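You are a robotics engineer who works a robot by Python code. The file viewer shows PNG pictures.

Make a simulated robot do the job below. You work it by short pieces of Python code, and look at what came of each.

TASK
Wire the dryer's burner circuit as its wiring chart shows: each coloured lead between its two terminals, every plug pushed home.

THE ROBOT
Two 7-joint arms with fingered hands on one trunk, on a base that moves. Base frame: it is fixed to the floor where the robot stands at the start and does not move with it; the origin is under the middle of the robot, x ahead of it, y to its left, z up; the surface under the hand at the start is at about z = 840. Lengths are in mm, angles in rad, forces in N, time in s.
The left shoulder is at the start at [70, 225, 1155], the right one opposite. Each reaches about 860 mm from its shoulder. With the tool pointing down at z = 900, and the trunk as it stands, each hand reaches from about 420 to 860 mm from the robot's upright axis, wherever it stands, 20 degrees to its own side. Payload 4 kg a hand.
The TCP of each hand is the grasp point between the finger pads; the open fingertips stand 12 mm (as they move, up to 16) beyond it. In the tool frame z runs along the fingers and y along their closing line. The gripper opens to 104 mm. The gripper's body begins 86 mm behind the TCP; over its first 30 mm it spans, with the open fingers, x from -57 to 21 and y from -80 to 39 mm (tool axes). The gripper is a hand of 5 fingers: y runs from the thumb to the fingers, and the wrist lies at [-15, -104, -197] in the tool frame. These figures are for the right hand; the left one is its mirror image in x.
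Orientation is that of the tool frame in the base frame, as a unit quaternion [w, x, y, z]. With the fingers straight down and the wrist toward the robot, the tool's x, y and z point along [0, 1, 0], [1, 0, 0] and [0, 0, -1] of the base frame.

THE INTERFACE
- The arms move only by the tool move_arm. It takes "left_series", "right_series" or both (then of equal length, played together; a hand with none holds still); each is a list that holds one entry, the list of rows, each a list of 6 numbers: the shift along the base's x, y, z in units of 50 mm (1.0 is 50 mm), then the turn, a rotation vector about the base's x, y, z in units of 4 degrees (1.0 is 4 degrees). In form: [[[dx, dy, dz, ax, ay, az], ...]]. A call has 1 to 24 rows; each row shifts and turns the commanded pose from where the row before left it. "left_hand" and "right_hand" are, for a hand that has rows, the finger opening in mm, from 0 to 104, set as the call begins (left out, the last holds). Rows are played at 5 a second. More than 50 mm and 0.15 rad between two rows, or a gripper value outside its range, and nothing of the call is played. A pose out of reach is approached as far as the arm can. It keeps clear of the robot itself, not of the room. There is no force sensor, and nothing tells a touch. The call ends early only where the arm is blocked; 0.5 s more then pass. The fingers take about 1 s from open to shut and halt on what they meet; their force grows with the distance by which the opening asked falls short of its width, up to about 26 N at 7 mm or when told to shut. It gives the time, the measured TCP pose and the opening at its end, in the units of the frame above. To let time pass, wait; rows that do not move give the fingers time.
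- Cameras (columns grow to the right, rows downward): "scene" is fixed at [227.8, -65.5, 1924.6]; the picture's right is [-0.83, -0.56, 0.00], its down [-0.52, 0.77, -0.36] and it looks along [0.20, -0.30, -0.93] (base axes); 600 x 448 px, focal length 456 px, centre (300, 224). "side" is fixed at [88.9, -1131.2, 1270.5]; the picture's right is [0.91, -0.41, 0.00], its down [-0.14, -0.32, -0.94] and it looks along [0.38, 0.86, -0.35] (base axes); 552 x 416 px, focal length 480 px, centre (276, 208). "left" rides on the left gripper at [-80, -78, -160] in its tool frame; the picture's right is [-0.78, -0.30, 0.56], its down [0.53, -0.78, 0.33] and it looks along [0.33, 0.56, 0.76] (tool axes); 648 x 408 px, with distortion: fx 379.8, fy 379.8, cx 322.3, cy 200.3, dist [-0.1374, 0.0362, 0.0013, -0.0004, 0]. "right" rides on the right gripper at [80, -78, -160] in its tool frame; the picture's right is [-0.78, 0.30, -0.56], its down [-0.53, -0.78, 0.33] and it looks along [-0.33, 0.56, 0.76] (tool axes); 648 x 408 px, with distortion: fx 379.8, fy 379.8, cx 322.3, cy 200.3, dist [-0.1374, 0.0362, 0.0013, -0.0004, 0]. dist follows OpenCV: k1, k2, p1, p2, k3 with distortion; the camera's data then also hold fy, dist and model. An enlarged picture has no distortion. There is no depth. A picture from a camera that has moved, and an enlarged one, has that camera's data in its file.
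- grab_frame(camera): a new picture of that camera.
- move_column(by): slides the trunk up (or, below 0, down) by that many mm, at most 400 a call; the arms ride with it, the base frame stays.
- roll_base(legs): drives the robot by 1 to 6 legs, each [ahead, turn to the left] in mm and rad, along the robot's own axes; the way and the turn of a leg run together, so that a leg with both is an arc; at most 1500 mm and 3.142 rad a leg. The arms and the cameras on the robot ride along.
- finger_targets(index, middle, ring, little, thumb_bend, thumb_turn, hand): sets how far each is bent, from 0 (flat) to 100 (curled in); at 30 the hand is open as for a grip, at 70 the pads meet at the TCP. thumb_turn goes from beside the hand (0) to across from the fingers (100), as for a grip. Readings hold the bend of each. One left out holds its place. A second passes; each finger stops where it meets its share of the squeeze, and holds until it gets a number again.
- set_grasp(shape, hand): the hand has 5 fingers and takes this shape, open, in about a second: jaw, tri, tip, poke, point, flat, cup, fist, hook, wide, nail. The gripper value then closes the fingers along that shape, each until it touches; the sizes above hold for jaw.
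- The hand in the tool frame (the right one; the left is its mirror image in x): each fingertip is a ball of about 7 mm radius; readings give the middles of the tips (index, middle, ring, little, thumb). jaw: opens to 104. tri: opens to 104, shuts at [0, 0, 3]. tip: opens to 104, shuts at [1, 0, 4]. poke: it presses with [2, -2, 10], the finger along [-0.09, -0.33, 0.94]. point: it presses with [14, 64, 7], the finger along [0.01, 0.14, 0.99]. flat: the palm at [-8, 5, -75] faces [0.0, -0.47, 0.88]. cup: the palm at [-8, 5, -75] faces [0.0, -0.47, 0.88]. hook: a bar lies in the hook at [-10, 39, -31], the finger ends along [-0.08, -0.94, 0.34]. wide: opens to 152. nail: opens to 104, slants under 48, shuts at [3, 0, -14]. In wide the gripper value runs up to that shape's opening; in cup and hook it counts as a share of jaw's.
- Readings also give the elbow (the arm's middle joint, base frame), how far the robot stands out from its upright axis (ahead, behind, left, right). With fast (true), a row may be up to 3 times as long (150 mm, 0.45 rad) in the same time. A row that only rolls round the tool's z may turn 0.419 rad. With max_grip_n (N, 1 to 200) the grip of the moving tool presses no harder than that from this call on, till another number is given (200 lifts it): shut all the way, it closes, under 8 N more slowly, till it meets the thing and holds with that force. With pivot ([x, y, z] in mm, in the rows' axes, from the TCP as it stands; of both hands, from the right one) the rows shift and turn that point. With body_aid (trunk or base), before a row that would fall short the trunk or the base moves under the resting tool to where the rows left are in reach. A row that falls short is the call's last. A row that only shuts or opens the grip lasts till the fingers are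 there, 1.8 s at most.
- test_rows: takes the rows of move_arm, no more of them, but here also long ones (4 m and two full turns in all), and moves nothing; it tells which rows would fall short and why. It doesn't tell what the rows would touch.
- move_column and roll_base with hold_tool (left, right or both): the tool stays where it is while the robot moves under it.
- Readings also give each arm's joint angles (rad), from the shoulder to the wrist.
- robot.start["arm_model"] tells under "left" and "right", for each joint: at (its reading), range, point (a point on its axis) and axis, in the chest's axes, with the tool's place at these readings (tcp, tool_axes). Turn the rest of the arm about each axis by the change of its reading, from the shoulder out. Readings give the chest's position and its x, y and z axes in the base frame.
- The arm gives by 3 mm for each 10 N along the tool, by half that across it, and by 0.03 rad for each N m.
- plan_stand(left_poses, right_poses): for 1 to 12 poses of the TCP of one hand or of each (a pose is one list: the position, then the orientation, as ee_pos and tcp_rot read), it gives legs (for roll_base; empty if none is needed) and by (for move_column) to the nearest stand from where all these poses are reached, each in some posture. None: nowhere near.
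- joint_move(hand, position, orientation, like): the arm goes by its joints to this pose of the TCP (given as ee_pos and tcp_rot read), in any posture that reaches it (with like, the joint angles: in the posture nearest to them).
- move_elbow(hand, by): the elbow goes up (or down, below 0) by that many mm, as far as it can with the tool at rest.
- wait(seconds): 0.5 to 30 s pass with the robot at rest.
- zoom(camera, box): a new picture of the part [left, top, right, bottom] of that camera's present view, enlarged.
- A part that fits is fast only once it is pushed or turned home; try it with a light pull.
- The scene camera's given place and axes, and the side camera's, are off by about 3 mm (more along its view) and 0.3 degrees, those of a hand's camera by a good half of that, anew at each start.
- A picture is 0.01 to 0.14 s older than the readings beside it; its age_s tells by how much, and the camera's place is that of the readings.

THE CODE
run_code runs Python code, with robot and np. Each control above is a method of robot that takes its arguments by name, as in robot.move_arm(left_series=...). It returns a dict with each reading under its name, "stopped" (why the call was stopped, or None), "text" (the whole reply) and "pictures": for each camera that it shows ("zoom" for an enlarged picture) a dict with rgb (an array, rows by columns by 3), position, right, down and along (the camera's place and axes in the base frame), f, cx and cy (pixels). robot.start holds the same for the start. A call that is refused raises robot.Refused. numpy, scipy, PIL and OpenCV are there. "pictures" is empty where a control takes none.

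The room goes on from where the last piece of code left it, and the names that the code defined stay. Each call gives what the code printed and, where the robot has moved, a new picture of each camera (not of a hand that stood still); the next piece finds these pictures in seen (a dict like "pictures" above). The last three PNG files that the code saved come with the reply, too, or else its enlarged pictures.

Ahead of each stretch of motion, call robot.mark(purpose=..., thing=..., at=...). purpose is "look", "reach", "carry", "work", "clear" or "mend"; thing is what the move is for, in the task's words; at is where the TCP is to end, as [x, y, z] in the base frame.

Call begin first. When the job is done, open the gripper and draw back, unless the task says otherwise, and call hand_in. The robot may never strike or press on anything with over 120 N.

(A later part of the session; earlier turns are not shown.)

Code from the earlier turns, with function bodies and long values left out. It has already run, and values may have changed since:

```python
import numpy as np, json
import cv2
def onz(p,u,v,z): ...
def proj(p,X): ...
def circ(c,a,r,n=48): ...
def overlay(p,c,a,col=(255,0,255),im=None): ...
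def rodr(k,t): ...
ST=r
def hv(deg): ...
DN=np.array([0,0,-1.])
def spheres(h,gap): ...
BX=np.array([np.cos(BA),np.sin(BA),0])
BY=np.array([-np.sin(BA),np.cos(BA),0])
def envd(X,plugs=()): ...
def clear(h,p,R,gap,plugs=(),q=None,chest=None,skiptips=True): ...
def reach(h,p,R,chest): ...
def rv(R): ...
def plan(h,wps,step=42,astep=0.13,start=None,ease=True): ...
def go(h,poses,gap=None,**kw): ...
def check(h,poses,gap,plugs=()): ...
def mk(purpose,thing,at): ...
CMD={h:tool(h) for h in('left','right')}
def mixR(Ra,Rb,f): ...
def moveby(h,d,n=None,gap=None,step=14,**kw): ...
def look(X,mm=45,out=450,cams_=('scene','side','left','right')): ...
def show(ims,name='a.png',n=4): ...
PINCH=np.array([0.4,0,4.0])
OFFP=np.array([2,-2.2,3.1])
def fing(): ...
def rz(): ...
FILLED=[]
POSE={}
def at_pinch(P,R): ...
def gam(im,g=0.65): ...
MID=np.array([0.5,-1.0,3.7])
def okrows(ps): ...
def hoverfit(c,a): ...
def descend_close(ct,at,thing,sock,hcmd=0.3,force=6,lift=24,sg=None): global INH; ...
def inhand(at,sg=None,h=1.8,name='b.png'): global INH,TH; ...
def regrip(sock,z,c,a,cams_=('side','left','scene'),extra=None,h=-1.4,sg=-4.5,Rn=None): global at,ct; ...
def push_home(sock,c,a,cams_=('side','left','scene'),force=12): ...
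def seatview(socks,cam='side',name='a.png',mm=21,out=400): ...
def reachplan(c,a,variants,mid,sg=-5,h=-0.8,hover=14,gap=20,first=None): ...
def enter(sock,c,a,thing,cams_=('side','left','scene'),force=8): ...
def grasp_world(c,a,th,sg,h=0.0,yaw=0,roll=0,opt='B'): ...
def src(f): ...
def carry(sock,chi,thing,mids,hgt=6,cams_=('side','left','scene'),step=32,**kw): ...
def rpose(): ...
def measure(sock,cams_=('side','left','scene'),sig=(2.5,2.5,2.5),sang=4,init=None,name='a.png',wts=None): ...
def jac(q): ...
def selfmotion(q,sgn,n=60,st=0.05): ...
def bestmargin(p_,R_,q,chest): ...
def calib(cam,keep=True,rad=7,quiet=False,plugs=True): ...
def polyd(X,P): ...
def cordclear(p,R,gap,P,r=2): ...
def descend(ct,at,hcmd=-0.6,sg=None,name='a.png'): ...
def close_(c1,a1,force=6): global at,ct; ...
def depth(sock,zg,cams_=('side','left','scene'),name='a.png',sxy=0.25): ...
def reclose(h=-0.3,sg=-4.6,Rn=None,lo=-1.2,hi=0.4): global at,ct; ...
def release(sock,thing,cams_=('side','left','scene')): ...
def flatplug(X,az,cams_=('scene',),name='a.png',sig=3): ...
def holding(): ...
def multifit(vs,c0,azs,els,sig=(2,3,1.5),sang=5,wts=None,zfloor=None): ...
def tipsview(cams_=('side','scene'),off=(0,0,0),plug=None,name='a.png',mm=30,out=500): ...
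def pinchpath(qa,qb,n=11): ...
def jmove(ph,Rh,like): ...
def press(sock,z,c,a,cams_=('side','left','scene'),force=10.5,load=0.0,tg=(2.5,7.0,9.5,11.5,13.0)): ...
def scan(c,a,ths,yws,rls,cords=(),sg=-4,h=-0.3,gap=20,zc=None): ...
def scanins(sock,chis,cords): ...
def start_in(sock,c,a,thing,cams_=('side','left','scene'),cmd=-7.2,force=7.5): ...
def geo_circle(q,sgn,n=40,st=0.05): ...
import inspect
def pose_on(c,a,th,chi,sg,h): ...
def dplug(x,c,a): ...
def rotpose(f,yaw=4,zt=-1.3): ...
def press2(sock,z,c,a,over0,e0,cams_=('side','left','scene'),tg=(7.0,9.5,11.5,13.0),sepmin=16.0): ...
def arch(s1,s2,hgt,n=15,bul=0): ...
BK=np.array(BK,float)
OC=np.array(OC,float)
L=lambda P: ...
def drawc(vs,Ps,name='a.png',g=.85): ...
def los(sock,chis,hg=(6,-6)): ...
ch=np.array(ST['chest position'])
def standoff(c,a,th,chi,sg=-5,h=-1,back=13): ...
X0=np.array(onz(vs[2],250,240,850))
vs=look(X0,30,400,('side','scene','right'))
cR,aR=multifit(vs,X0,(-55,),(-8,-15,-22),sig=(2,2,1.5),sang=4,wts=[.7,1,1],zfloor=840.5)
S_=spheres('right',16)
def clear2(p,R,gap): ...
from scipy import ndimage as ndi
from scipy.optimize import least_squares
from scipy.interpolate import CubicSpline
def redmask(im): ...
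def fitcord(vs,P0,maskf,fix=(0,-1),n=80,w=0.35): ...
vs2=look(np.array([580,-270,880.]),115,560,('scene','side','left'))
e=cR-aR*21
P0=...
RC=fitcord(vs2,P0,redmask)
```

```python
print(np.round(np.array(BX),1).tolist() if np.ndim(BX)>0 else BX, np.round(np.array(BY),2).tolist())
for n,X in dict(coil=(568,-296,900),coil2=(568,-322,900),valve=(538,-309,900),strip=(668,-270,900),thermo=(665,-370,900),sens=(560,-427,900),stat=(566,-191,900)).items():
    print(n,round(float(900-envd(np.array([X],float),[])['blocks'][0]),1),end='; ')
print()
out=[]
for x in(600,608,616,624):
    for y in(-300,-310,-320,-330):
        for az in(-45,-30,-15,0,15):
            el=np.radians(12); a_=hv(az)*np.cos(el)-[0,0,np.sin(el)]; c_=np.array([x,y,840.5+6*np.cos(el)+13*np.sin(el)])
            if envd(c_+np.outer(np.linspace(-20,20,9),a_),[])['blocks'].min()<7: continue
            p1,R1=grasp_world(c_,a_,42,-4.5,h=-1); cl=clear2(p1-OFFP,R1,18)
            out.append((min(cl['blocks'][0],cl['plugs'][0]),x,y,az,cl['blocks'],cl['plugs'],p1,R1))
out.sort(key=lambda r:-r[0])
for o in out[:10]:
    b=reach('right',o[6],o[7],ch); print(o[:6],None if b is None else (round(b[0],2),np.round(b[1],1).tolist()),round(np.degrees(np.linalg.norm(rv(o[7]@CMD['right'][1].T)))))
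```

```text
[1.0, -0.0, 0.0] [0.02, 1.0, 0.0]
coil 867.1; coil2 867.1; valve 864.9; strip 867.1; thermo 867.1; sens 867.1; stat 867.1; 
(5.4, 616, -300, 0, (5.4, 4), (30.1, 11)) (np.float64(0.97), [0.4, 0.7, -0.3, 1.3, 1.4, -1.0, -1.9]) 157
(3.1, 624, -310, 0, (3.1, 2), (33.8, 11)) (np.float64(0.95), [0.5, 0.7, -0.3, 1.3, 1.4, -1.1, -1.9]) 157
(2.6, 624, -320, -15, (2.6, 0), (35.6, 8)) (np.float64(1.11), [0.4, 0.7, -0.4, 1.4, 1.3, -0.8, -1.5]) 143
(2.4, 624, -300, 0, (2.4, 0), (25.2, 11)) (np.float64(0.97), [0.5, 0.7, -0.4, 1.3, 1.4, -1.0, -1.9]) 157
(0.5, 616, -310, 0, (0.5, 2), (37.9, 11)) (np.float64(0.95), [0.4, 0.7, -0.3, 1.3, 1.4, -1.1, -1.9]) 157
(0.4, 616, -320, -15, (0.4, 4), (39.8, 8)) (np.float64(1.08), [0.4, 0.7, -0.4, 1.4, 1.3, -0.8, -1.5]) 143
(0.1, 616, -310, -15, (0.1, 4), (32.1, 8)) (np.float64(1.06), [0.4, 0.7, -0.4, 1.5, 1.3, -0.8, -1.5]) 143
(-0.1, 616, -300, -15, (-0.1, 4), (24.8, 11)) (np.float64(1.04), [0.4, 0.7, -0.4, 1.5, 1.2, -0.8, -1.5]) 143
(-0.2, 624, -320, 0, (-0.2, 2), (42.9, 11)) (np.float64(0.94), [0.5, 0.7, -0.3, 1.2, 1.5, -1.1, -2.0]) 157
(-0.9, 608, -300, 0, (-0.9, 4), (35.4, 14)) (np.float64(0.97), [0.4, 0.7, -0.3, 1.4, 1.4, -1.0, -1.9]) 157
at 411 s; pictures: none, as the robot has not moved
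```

```python
def Rof(chi,pitch):
    z=hv(chi)*np.sin(np.radians(pitch))+DN*np.cos(np.radians(pitch)); y=hv(chi-90); return np.c_[np.cross(y,z),y,z]
p0,R0=CMD['right']; print('now',np.degrees(np.arctan2(R0[1,1],R0[0,1]))+90,np.degrees(np.arccos(-R0[2,2])),R0[2,1])
cc=(RC[4]*0.35+RC[5]*0.65); t=RC[4]-RC[6]; t/=np.linalg.norm(t); print(cc,t)
coils=np.array([(568,-296,861),(568,-322,861)],float)
for chi in(16,):
    for pitch in(5,12,19):
        R=Rof(chi,pitch); dw=np.cross(R[:,1],t); dw*=np.sign(dw@R[:,2])/np.linalg.norm(dw)
        p=cc+dw*1.0-R@MID; print(chi,pitch,clear2(p,R,18),cordclear(p,R,18,coils)[0]+2-12,cordclear(p,R,18,RC[8:]),cordclear(p,R,18,BK),round(reach('right',p+OFFP,R,ch)[0],2))
vs=look(np.array([575,-305,865.]),40,450,('side','scene','left')); drawc(vs,[circ(np.array([568,y,872.]),DN,11,30) for y in(-296,-322)]+[RC],'a.png')
```

```text
now 27.55367798525961 19.480986146639406 -0.03722351126795086
[ 597.61 -278.23  861.55] [ 0.85  0.27 -0.44]
16 5 {'table': (15.3, 0), 'chart': (101.7, 1), 'blocks': (9.1, 3), 'plugs': (33.6, 5)} 11.600000000000001 (7.0, 13) (43.4, 5) 0.36
16 12 {'table': (15.4, 0), 'chart': (103.2, 1), 'blocks': (8.6, 6), 'plugs': (30.1, 5)} 7.600000000000001 (0.3, 13) (49.4, 5) 0.29
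16 19 {'table': (15.5, 0), 'chart': (104.7, 1), 'blocks': (6.3, 6), 'plugs': (27.0, 5)} 3.5999999999999996 (-6.7, 13) (53.4, 4) 0.38
at 411 s; pictures: a.png
```

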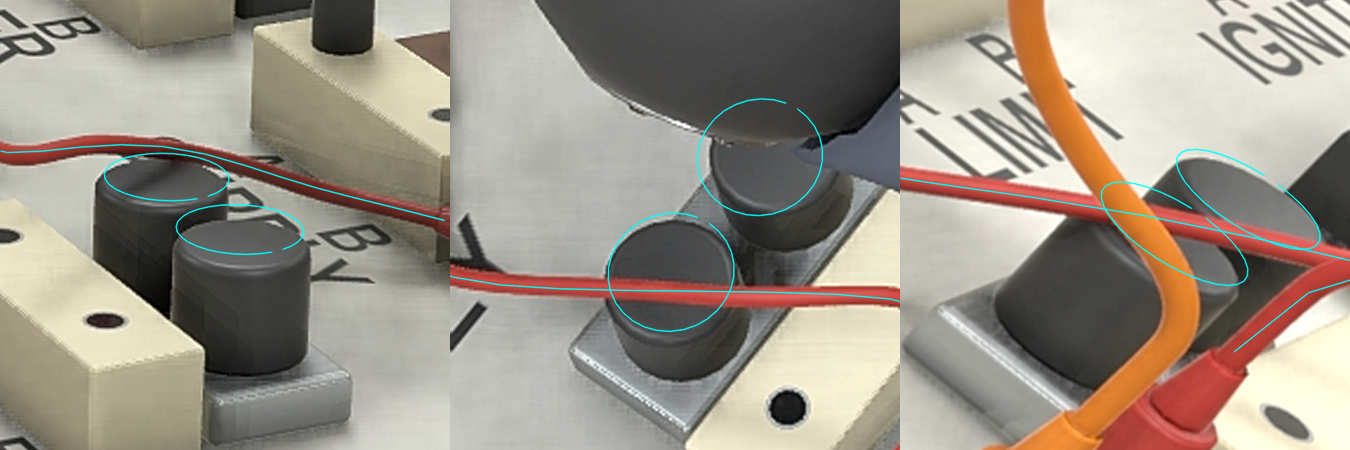

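```python
Rc=Rof(18,7); dw=np.cross(Rc[:,1],t); dw*=np.sign(dw@Rc[:,2])/np.linalg.norm(dw)
pc=cc+dw*1.0-Rc@MID+OFFP; ph=pc+[0,0,14]
for chi,pitch,P in[(0,7,(450,-290,852)),(0,20,(450,-290,852)),(10,15,(500,-310,945)),(-10,25,(450,-290,852))]:
    b=reach('right',*at_pinch(P,Rof(chi,pitch)),ch); print(chi,pitch,None if b is None else (round(b[0],2),np.round(b[1],1).tolist()))
p0,R0=CMD['right']
ps=plan('right',[at_pinch([622,-318,905],mixR(R0,Rc,0.55)),at_pinch(ph+Rc@PINCH+[2,-4,13],Rc),(ph,Rc,10)],step=26,astep=0.12)
print(len(ps),check('right',ps,18,FILLED),min(cordclear(p-OFFP,R,18,RC)[0] for p,R in ps))
if okrows(ps):
    mk('mend','cord of the fallen red plug',pc); go('right',ps,gap=17); fing(); print(ST['right_joint angles'])
def cordview(P,name='a.png',cams_=('side','left','scene'),mm=28):
    p,R=CMD['right']; f=np.array(ST['right_fingertips'])[[0,4]]; X=p-OFFP+f@R.T
    vs=look(X.mean(0)-[0,0,6],mm,420,cams_); ims=[]
    for q in vs:
        im=gam(q['rgb'],.7); cv2.polylines(im,[np.round((proj(q,P)-.5)*16).astype(np.int32)],False,(0,255,255),1,cv2.LINE_AA,4)
        for x in X:
            w=x-q['position']; w/=np.linalg.norm(w); cv2.polylines(im,[np.round((proj(q,circ(x,w,7.2,40))-.5)*16).astype(np.int32)],True,(255,255,0),1,cv2.LINE_AA,4)
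        ims.append(im)
    show(ims,name)
calib('right',False,quiet=True); cordview(RC,cams_=('side','left','right')); POSE.pop('right',None)
```

```text
0 7 (np.float64(0.23), [0.1, -0.2, 0.0, 1.9, -0.8, -1.8, 1.3])
0 20 (np.float64(0.29), [-0.1, -0.1, -0.0, 2.0, -0.8, -1.6, 1.5])
10 15 (np.float64(0.23), [0.2, -0.2, 0.1, 2.0, -0.8, -1.7, 1.0])
-10 25 (np.float64(0.28), [-0.0, 0.0, -0.2, 2.0, -0.8, -1.7, 1.9])
7 (7, 0.21, {'table': (43.2, 1, 6), 'chart': (71.1, 1, 0), 'blocks': (27.5, 6, 6), 'plugs': (42.1, 5, 6)}) 8.3
t=412.8 right at [ 599.2 -282.1  883.4] err [ 0.61 -0.29  2.03] rot [-0.06 -0.09  0.09] gap 17.1 chest z 1262.9 elbow [256.1, -325.1, 1007.7] stopped None
  tips [-0.7, 14.3, 4.1] [-0.4, -15.5, 2.9] gap 17.1 pinchCMD [ 599.44 -281.53  877.44]
[0.571, 0.335, -0.518, 1.496, -0.12, -1.787, 1.604]
at 413 s; pictures: scene, right, side, a.png
```

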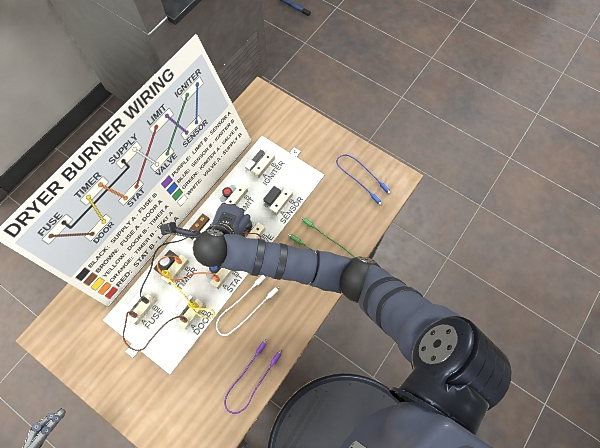

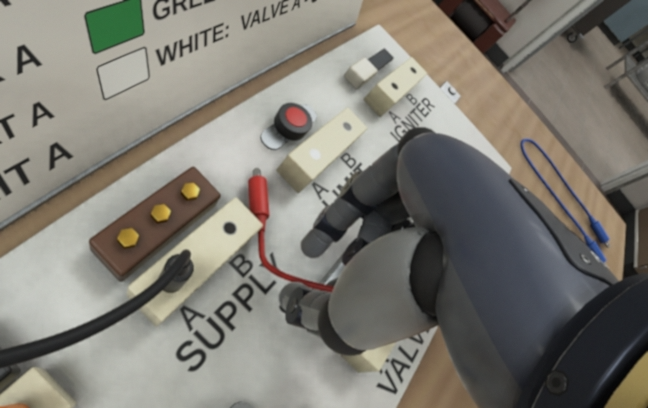

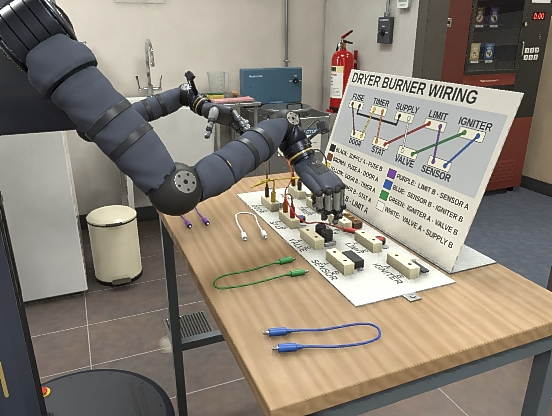

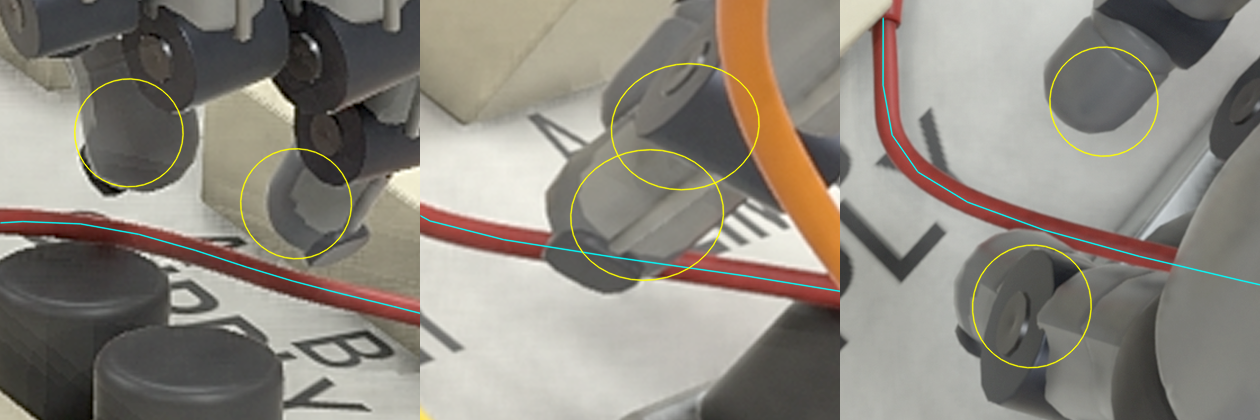

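```python
moveby('right',[-0.5,0,-15.3],3); fing()
calib('right',False,quiet=True); cordview(RC,cams_=('side','left','right')); POSE.pop('right',None)
```

```text
t=413.8 right at [ 597.6 -283.3  864.5] err [-0.49 -1.49 -1.57] rot [-0.06 -0.09  0.09] gap 17.1 chest z 1262.9 elbow [249.5, -322.5, 1005.0] stopped None
  tips [-0.7, 14.3, 4.1] [-0.4, -15.5, 2.9] gap 17.1 pinchCMD [ 598.94 -281.53  862.14]
at 414 s; pictures: scene, right, side, a.png
```

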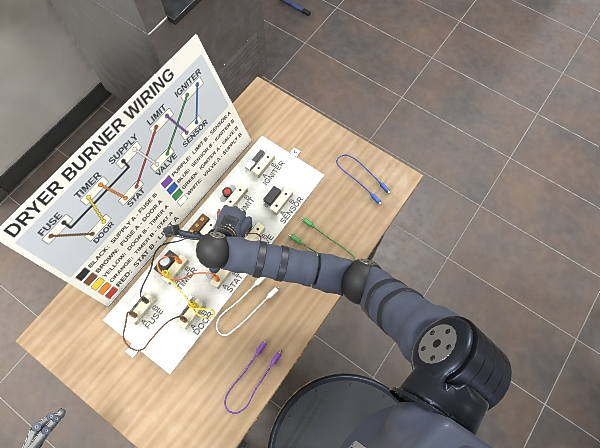

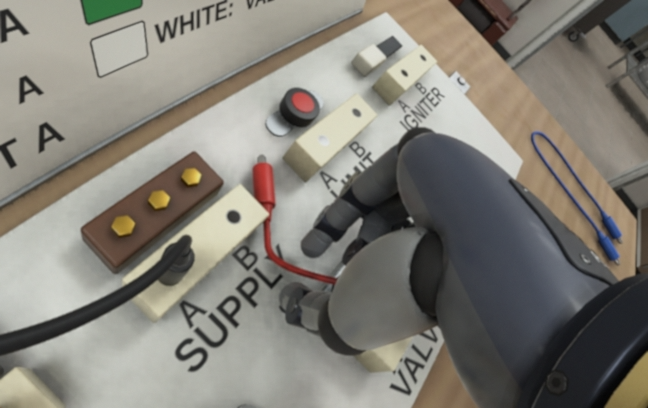

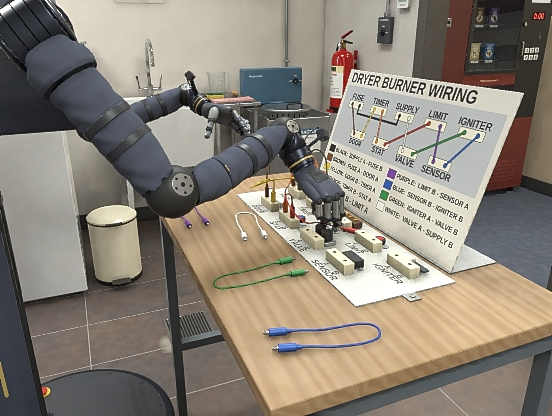

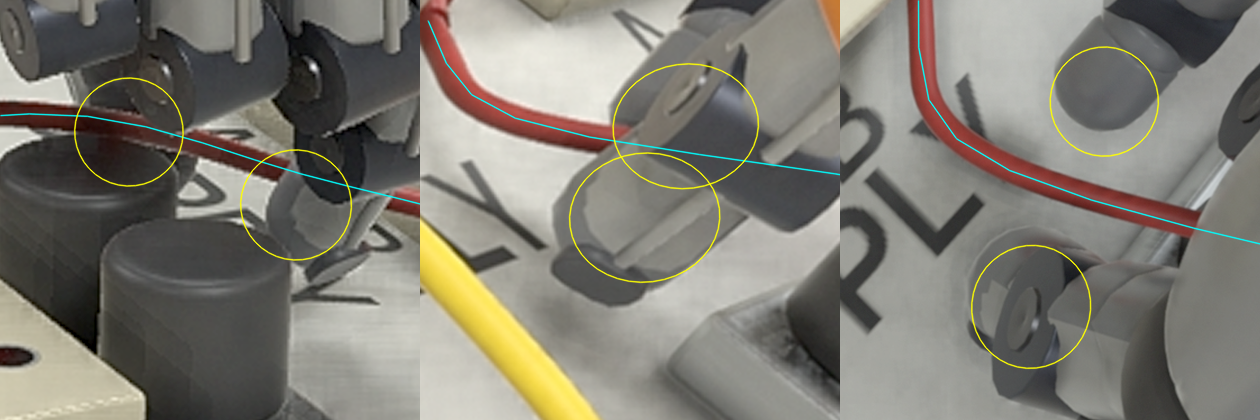

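```python
moveby('right',[0,1.0,1.9],1)
calib('right',False,quiet=True); cordview(RC,cams_=('side','left','right')); POSE.pop('right',None)
```

```text
t=414.3 right at [ 598.1 -281.4  868.2] err [ 0.01 -0.59  0.23] rot [-0.06 -0.09  0.09] gap 17.1 chest z 1262.9 elbow [252.6, -324.0, 1003.2] stopped None
at 414 s; pictures: scene, right, side, a.png
```

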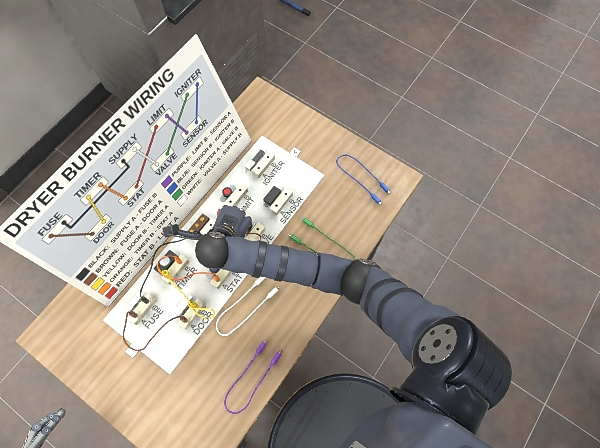

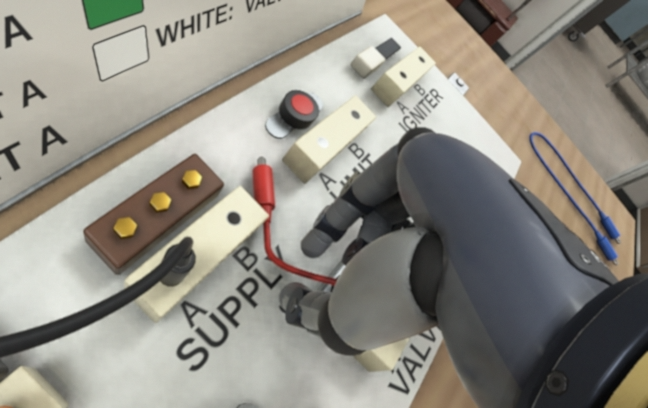

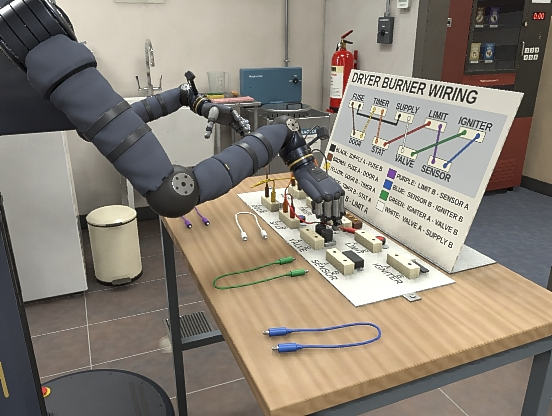

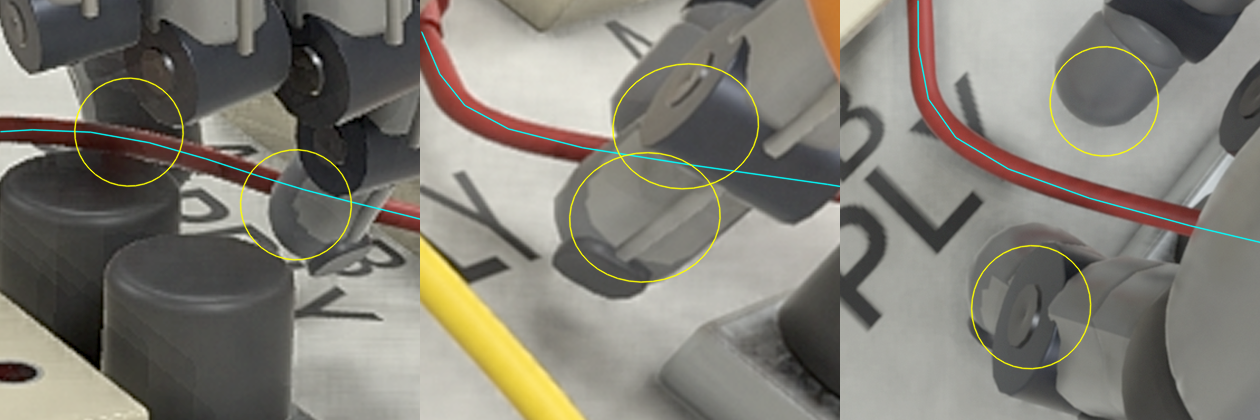

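```python
moveby('right',[0,0,0],2,gap=0,max_grip_n=5); fing()
calib('right',False,quiet=True); cordview(RC,cams_=('side','left','right')); POSE.pop('right',None)
```

```text
t=415.8 right at [ 598.1 -281.4  868.2] err [ 0.01 -0.59  0.23] rot [-0.06 -0.09  0.09] gap 0.0 chest z 1262.9 elbow [252.6, -324.0, 1003.2] stopped None
  tips [1.0, 7.2, 4.9] [-0.2, -6.7, 4.9] gap 0.0 pinchCMD [ 598.94 -280.53  864.04]
at 416 s; pictures: scene, right, side, a.png
```

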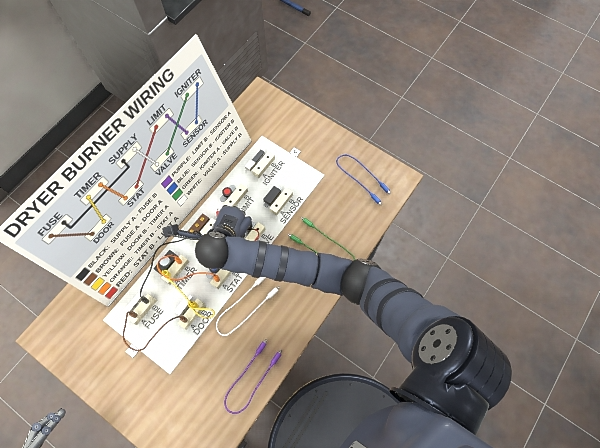

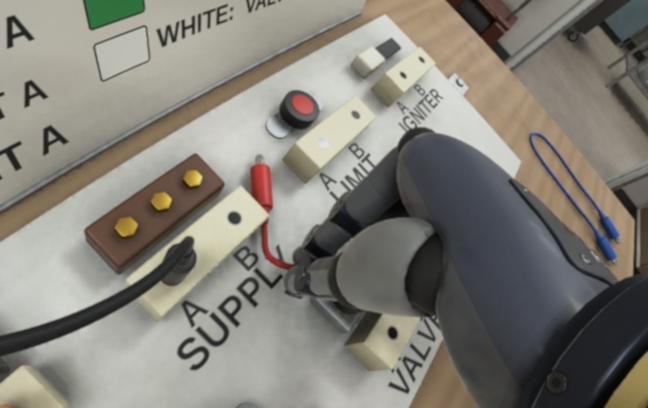

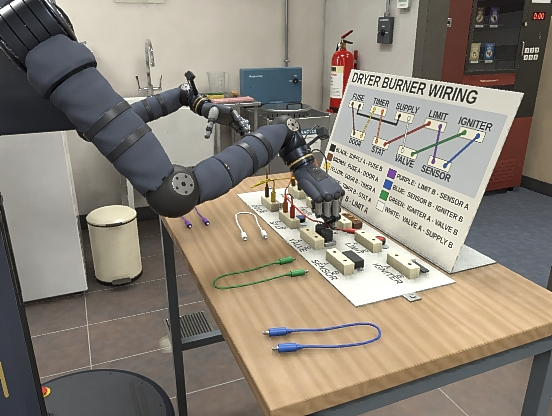

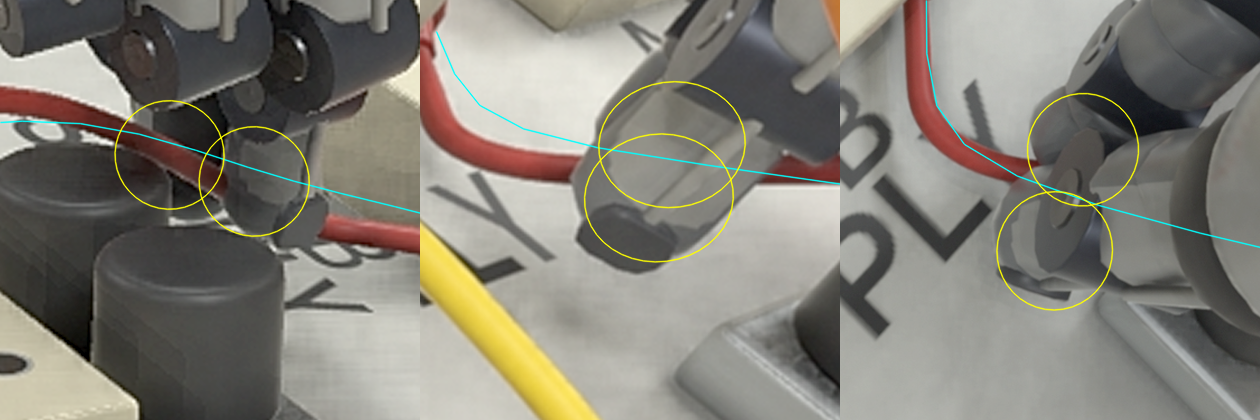

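```python
p,R=CMD['right']
ps=plan('right',[(p+[-2,-6,22],R),(p+[-6,-14,62],R)],step=16)
go('right',ps); fing()
P=CMD['right'][0]+R@PINCH; vs=look(P+[15,-8,-22],62,480,('side','left','right')); show([gam(q['rgb'],.75) for q in vs],'a.png')
```

```text
t=417.7 right at [ 590.8 -297.   929.5] err [-1.29 -2.19 -0.47] rot [-0.04 -0.2   0.2 ] gap 0.0 chest z 1263.3 elbow [257.5, -341.3, 1015.5] stopped None
  tips [2.3, 7.5, 4.5] [-0.3, -4.8, 4.8] gap 0.0 pinchCMD [ 592.94 -294.53  926.04]
at 418 s; pictures: scene, right, side, a.png
```

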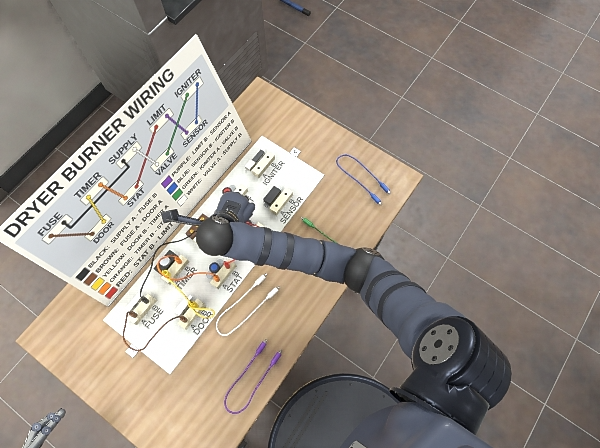

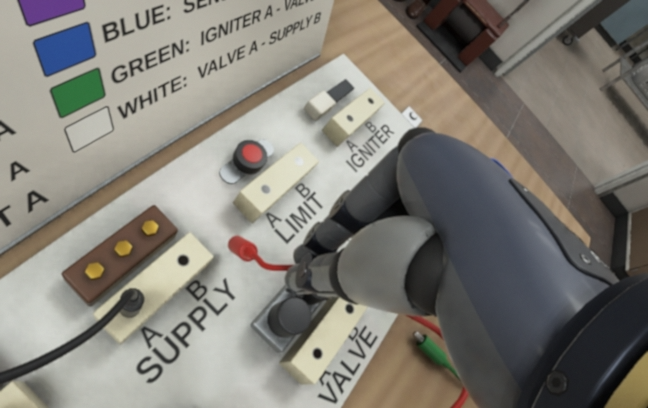

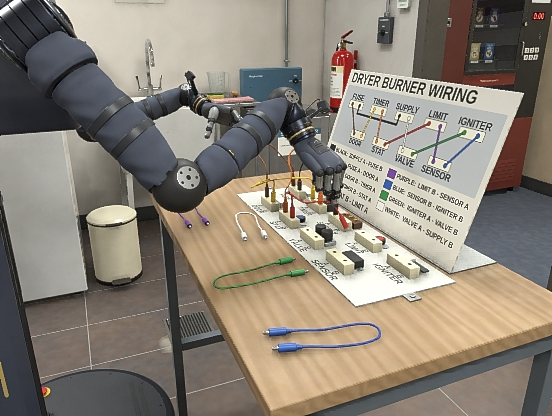

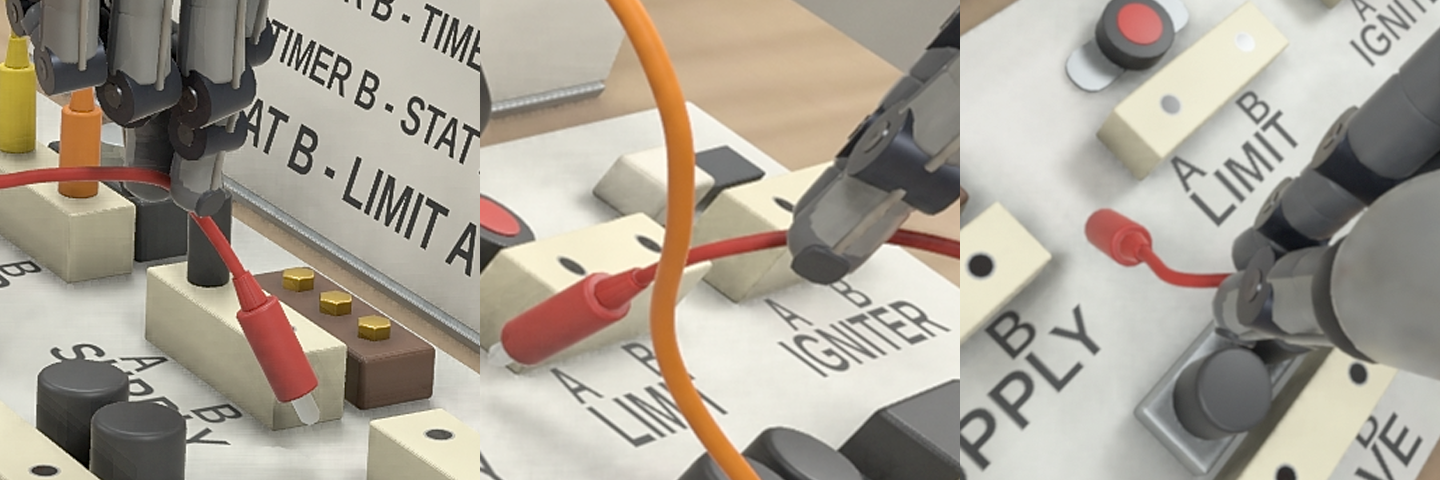

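```python
calib('right',False,quiet=True); vs=look(P+[24,-3,-42],34,400,('side','left','right')); POSE.pop('right',None)
cH,aH=multifit(vs,P+[26,-3,-43],(0,-20),(-55,-68),sig=(4,4,4),sang=6)
show([overlay(q,cH,aH,im=gam(q['rgb'],.75)) for q in vs],'a.png'); off=cH+aH*22.3-P; print('tip-pinch',off)
p0,R0=CMD['right']; Rl=Rof(-8,16)
tipL=np.array([494,-352,843.]); offL=rodr(np.array([0,0,1.]),np.radians(-26))@off+[5,0,3]; PL_=tipL-offL; print(PL_)
ps=plan('right',[at_pinch([565,-305,950],mixR(R0,Rl,0.15)),at_pinch([490,-325,950],mixR(R0,Rl,0.65)),at_pinch(PL_+[3,0,26],mixR(R0,Rl,0.95)),at_pinch(PL_+[0,0,6],Rl)+(12,)],step=24)
print(len(ps),check('right',ps,10,FILLED),okrows(ps))
```

```text
[ 621.35 -301.91  871.34] az -40.0 el -62.1 0.397
   [ 621.34 -301.87  871.39] az -40.2 el -62.2 0.394
   [ 617.96 -299.9   877.51] az -23.9 el -52.8 0.164
tip-pinch [ 36.39 -14.08 -74.42]
[ 462.46 -323.39  914.42]
10 (10, 0.02, {'table': (84.1, 99, 3), 'chart': (135.9, 1, 0), 'blocks': (70.0, 1, 0), 'plugs': (74.8, 4, 0)}) True
at 418 s; pictures: scene, side, a.png
```

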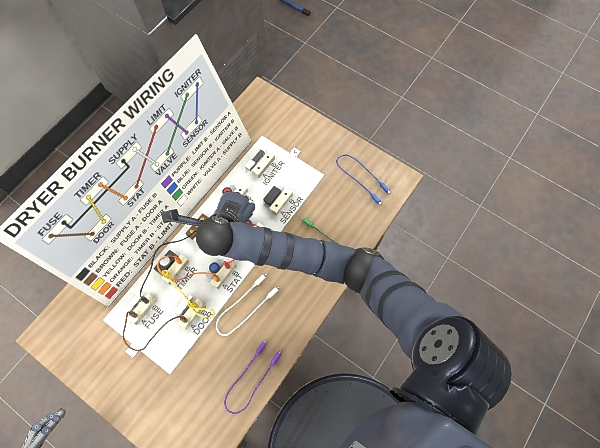

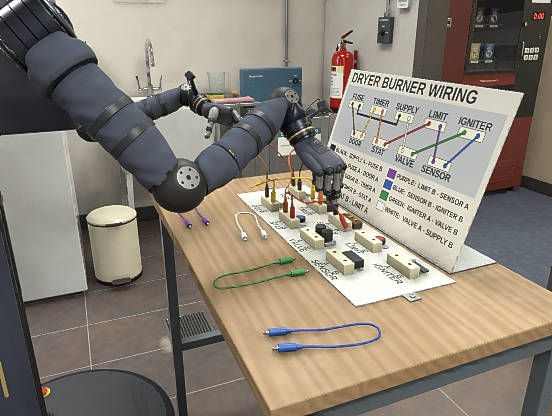

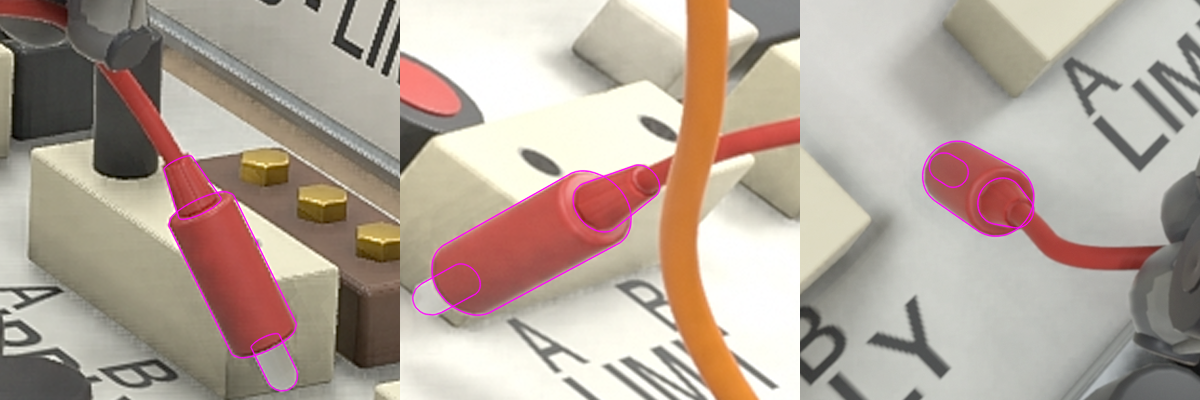

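```python
ps=plan('right',[at_pinch([570,-303,956],mixR(R0,Rl,0.15)),at_pinch([490,-322,954],mixR(R0,Rl,0.65)),at_pinch(PL_+[3,0,26],mixR(R0,Rl,0.95)),at_pinch(PL_+[0,0,7],Rl)+(12,)],step=24)
if okrows(ps):
    mk('mend','fallen red plug to the open plate edge',ps[-1][0]); go('right',ps); fing(); print(ST['right_joint angles'])
    P=CMD['right'][0]+Rl@PINCH; vs=look(P+[15,-12,-45],62,480,('side','left','scene')); show([gam(q['rgb'],.75) for q in vs],'a.png')
```

```text
t=420.2 right at [ 460.  -324.3  924.7] err [-0.99 -1.12 -0.46] rot [0.32 0.19 0.05] gap 0.0 chest z 1262.8 elbow [144.6, -216.8, 938.4] stopped None
  tips [2.3, 7.5, 4.5] [-0.6, -5.0, 4.2] gap 0.0 pinchCMD [ 462.46 -323.39  921.42]
[0.173, -0.021, -0.031, 2.04, -0.757, -1.944, 1.452]
at 420 s; pictures: scene, right, side, a.png
```

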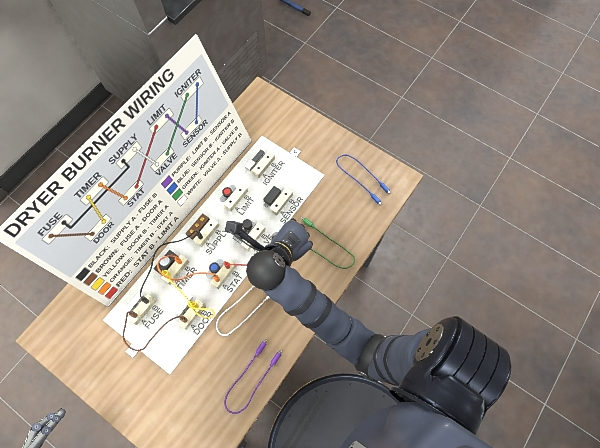

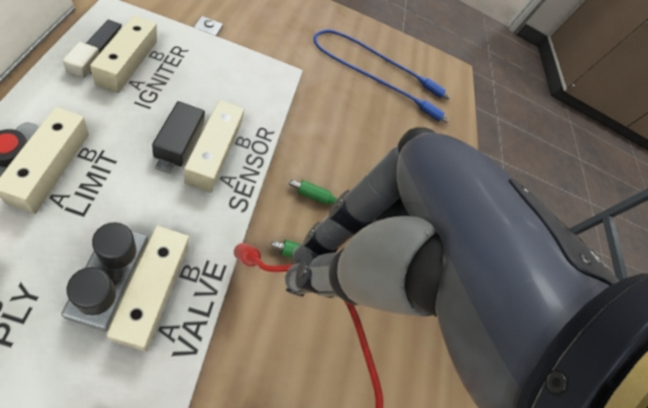

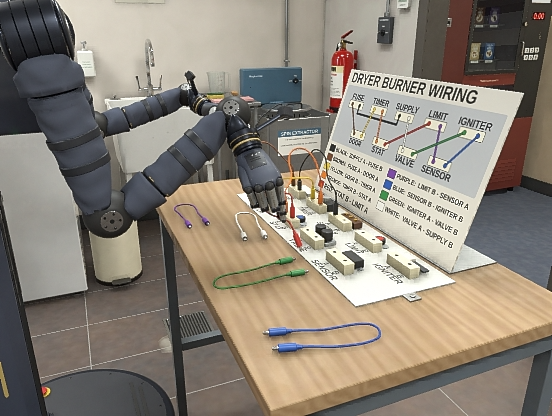

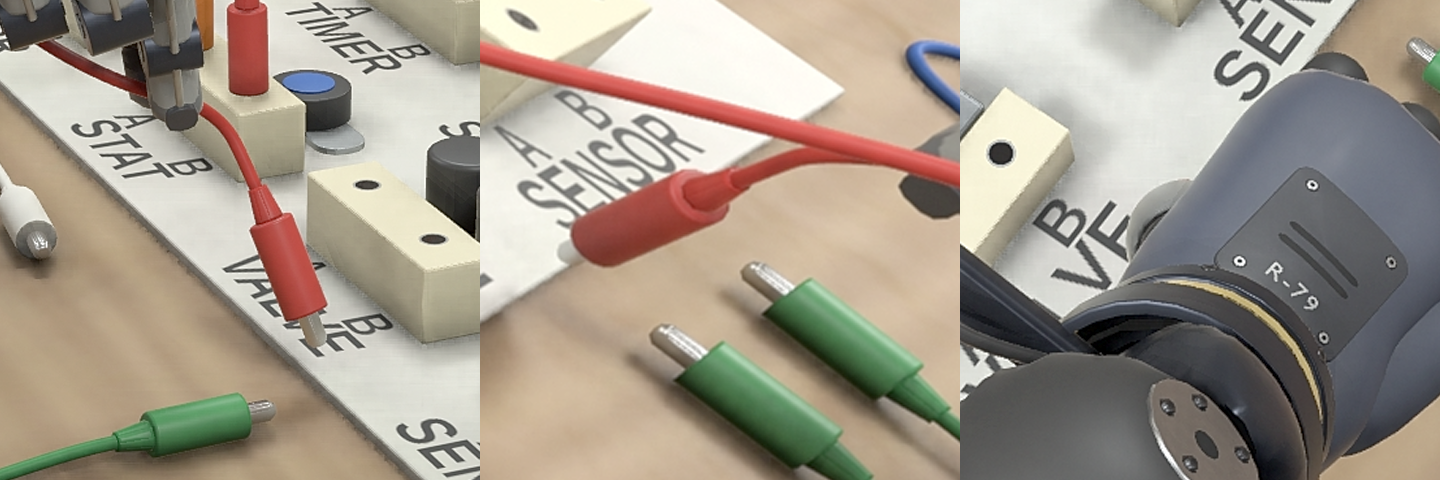

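```python
calib('right',False,quiet=True); X=P+[22,-20,-48]; vs=look(X,34,400,('side','left','right')); POSE.pop('right',None)
cH,aH=multifit(vs,X,(-60,-80),(-55,-68),sig=(4,4,4),sang=6)
show([overlay(q,cH,aH,im=gam(q['rgb'],.75)) for q in vs],'a.png'); tipH=cH+aH*22.3; print('tip',tipH,'pinch-boot',np.linalg.norm(P-(cH-aH*21)))
vs2=look(np.array([470,-270,880.]),130,520,('side','left','right')); show([gam(q['rgb'],.8) for q in vs2],'b.png')
```

```text
[ 488.33 -341.73  869.27] az -62.2 el -62.3 0.407
   [ 488.33 -341.67  869.37] az -62.1 el -62.3 0.405
   [ 488.33 -341.71  869.35] az -62.2 el -62.3 0.404
tip [ 493.16 -350.89  849.52] pinch-boot 40.91654540635565
at 420 s; pictures: a.png, b.png
```

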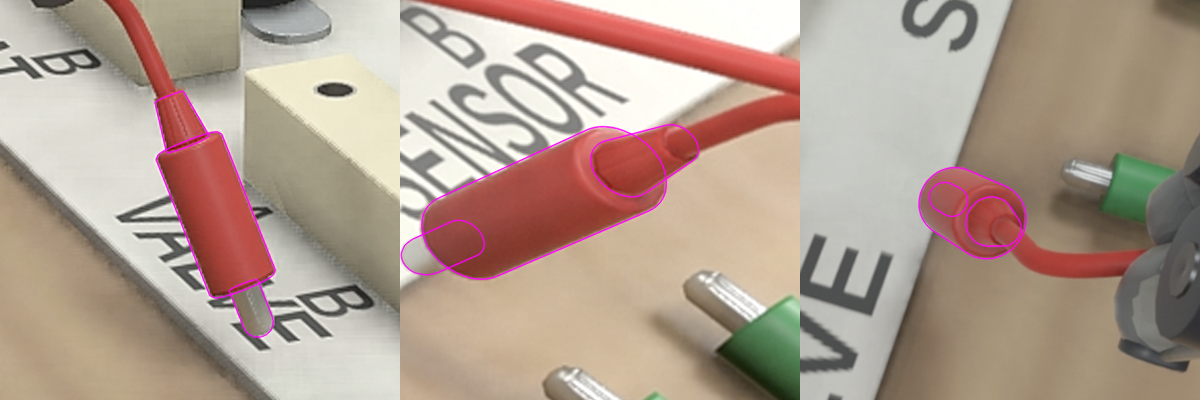

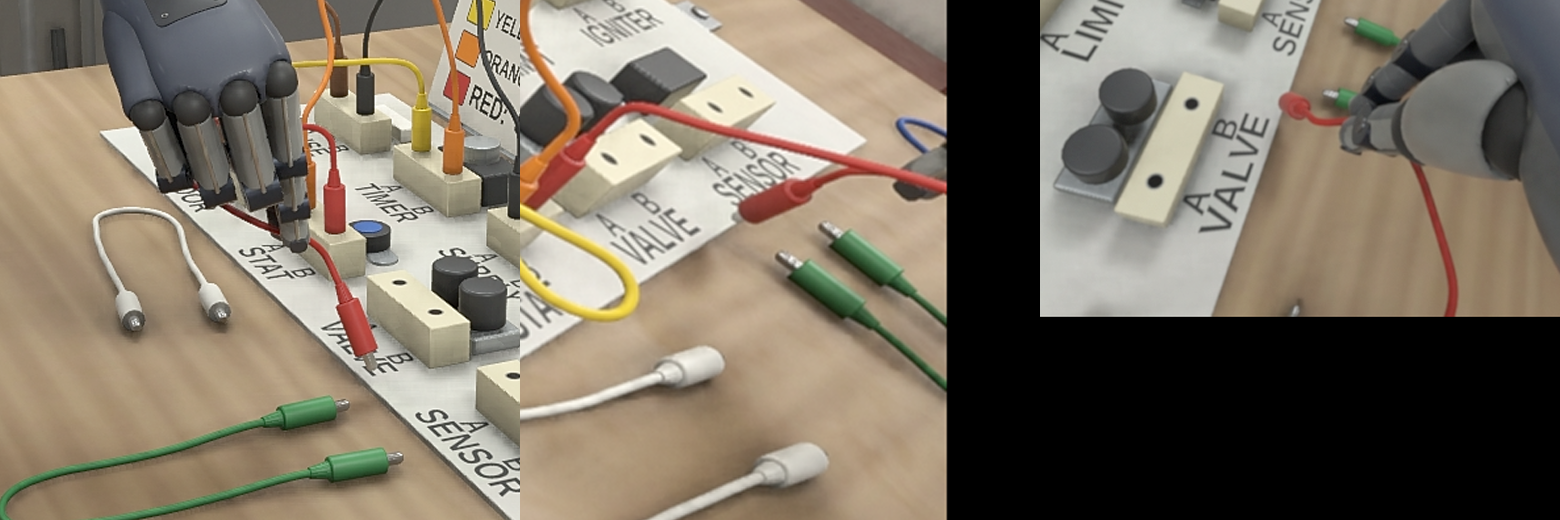

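```python
T0=np.array([499.5,-352,840.5]); Pa=P+T0-tipH; Pe=np.array([453,-289,860.]); u0=Pa-T0; u1=Pe-T0
def arcp(f):
    u=u0/np.linalg.norm(u0)*(1-f)+u1/np.linalg.norm(u1)*f; return T0+u/np.linalg.norm(u)*(np.linalg.norm(u0)*(1-f)+np.linalg.norm(u1)*f)
print(np.linalg.norm(u0),np.linalg.norm(u1))
Rl2=Rof(-12,22)
ps=plan('right',[at_pinch(Pa,Rl)+(8,)]+[at_pinch(arcp(f),mixR(Rl,Rl2,f)) for f in(.25,.5,.75,1)],step=13)
print(len(ps),check('right',ps,10,FILLED))
if okrows(ps):
    go('right',ps); fing()
    calib('right',False,quiet=True); X=np.array([490,-332,847.]); vs=look(X,40,400,('side','left','right')); POSE.pop('right',None)
    cH,aH=multifit(vs,X,(-60,-75),(0,-15),sig=(4,4,2),sang=6)
    show([overlay(q,cH,aH,im=gam(q['rgb'],.75)) for q in vs],'a.png')
```

```text
82.87302652249747 80.6938659378766
9 (9, 0.11, {'table': (26.4, 1, 8), 'chart': (249.8, 3, 1), 'blocks': (69.0, 1, 8), 'plugs': (84.6, 5, 8)})
t=422.7 right at [ 449.5 -289.8  863.5] err [-1.67 -1.19 -0.06] rot [0.   0.22 0.07] gap 0.0 chest z 1262.8 elbow [99.5, -223.5, 932.0] stopped None
  tips [2.3, 7.5, 4.5] [-0.6, -5.0, 4.2] gap 0.0 pinchCMD [ 453. -289.  860.]
   [ 488.9  -329.22  846.7 ] az -65.8 el 0.5 0.342
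   [ 488.9  -329.22  846.65] az -65.9 el 0.4 0.341
   [ 488.89 -329.23  846.72] az -65.9 el 0.4 0.34
at 427 s; pictures: scene, right, side, a.png
```

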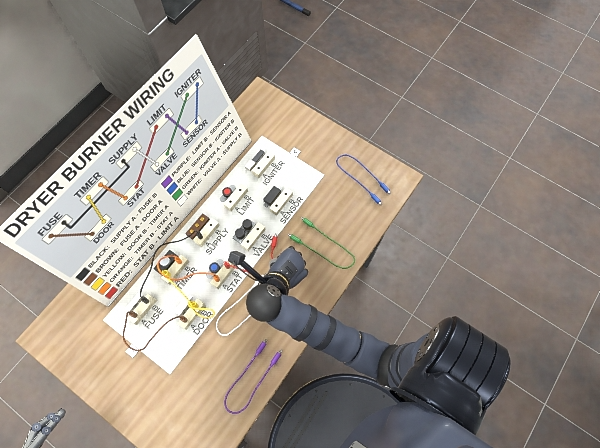

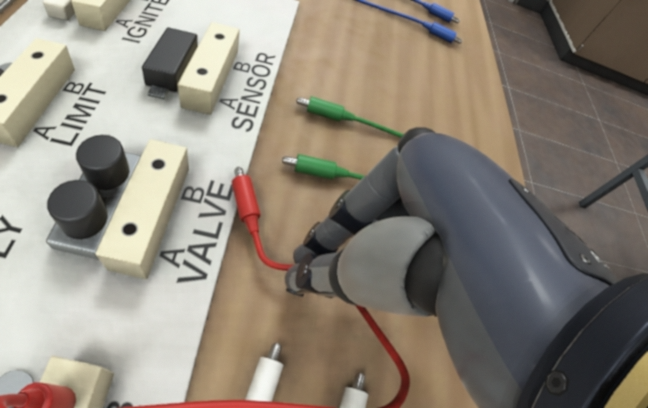

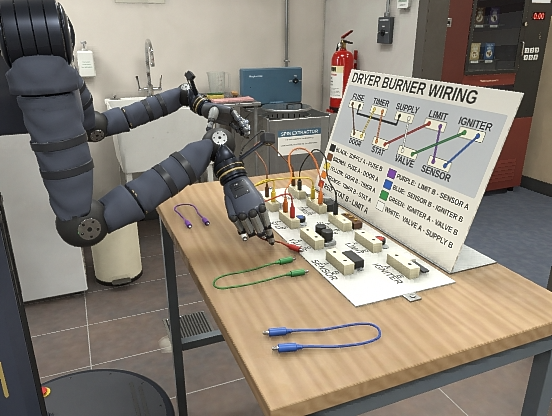

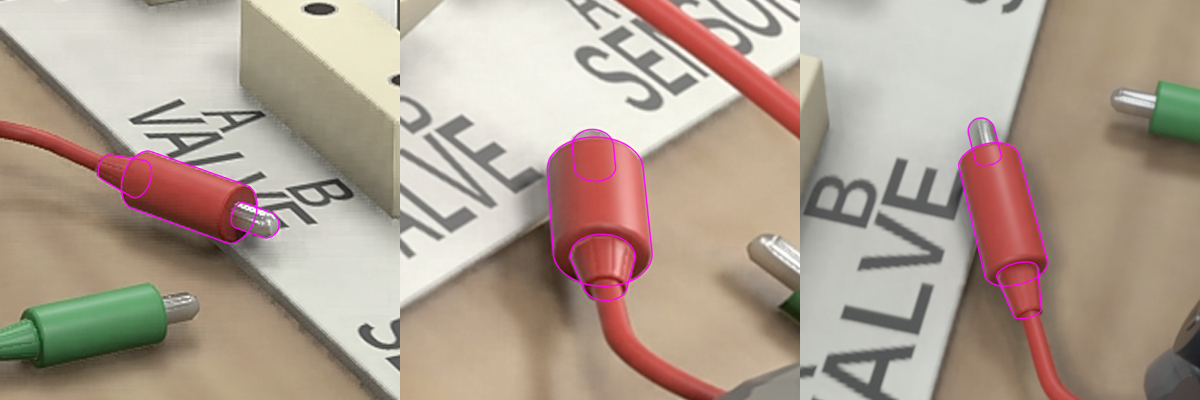

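```python
E=[np.array(onz(vs[2],u-800,v,840.5)) for u,v in((1047,2),(1020,95),(952,315),(926,398))]; print(np.round(E,1).tolist())
E2=[np.array(onz(vs[0],u,v,840.5)) for u,v in((10,36),(105,127),(290,297),(390,387))]; print(np.round(E2,1).tolist())
print(ST['right_joint angles'])
```

```text
[[491.1, -390.3, 840.5], [491.8, -362.9, 840.5], [493.8, -308.9, 840.5], [494.5, -291.7, 840.5]]
[[495.4, -227.9, 840.5], [493.9, -279.6, 840.5], [492.6, -366.2, 840.5], [492.4, -407.3, 840.5]]
[0.03, 0.009, -0.185, 1.96, -0.752, -1.838, 1.829]
at 427 s; pictures: none, as the robot has not moved
```

```python
moveby('right',[11,-12,2],3)
calib('right',False,quiet=True); X=np.array([496,-342,847.]); vs=look(X,40,400,('side','left','right')); POSE.pop('right',None)
cH,aH=multifit(vs,X,(-60,-75),(0,),sig=(4,4,2),sang=6)
show([overlay(q,cH,aH,im=gam(q['rgb'],.75)) for q in vs],'a.png')
```

```text
t=432.8 right at [ 460.9 -299.9  867.2] err [-1.27  0.71  1.64] rot [0.1  0.09 0.1 ] gap 0.0 chest z 1262.8 elbow [108.3, -229.4, 938.1] stopped None
   [ 500.1  -340.28  847.53] az -65.5 el -3.4 0.339
   [ 500.1  -340.27  847.52] az -65.6 el -3.5 0.339
at 433 s; pictures: scene, right, side, a.png
```

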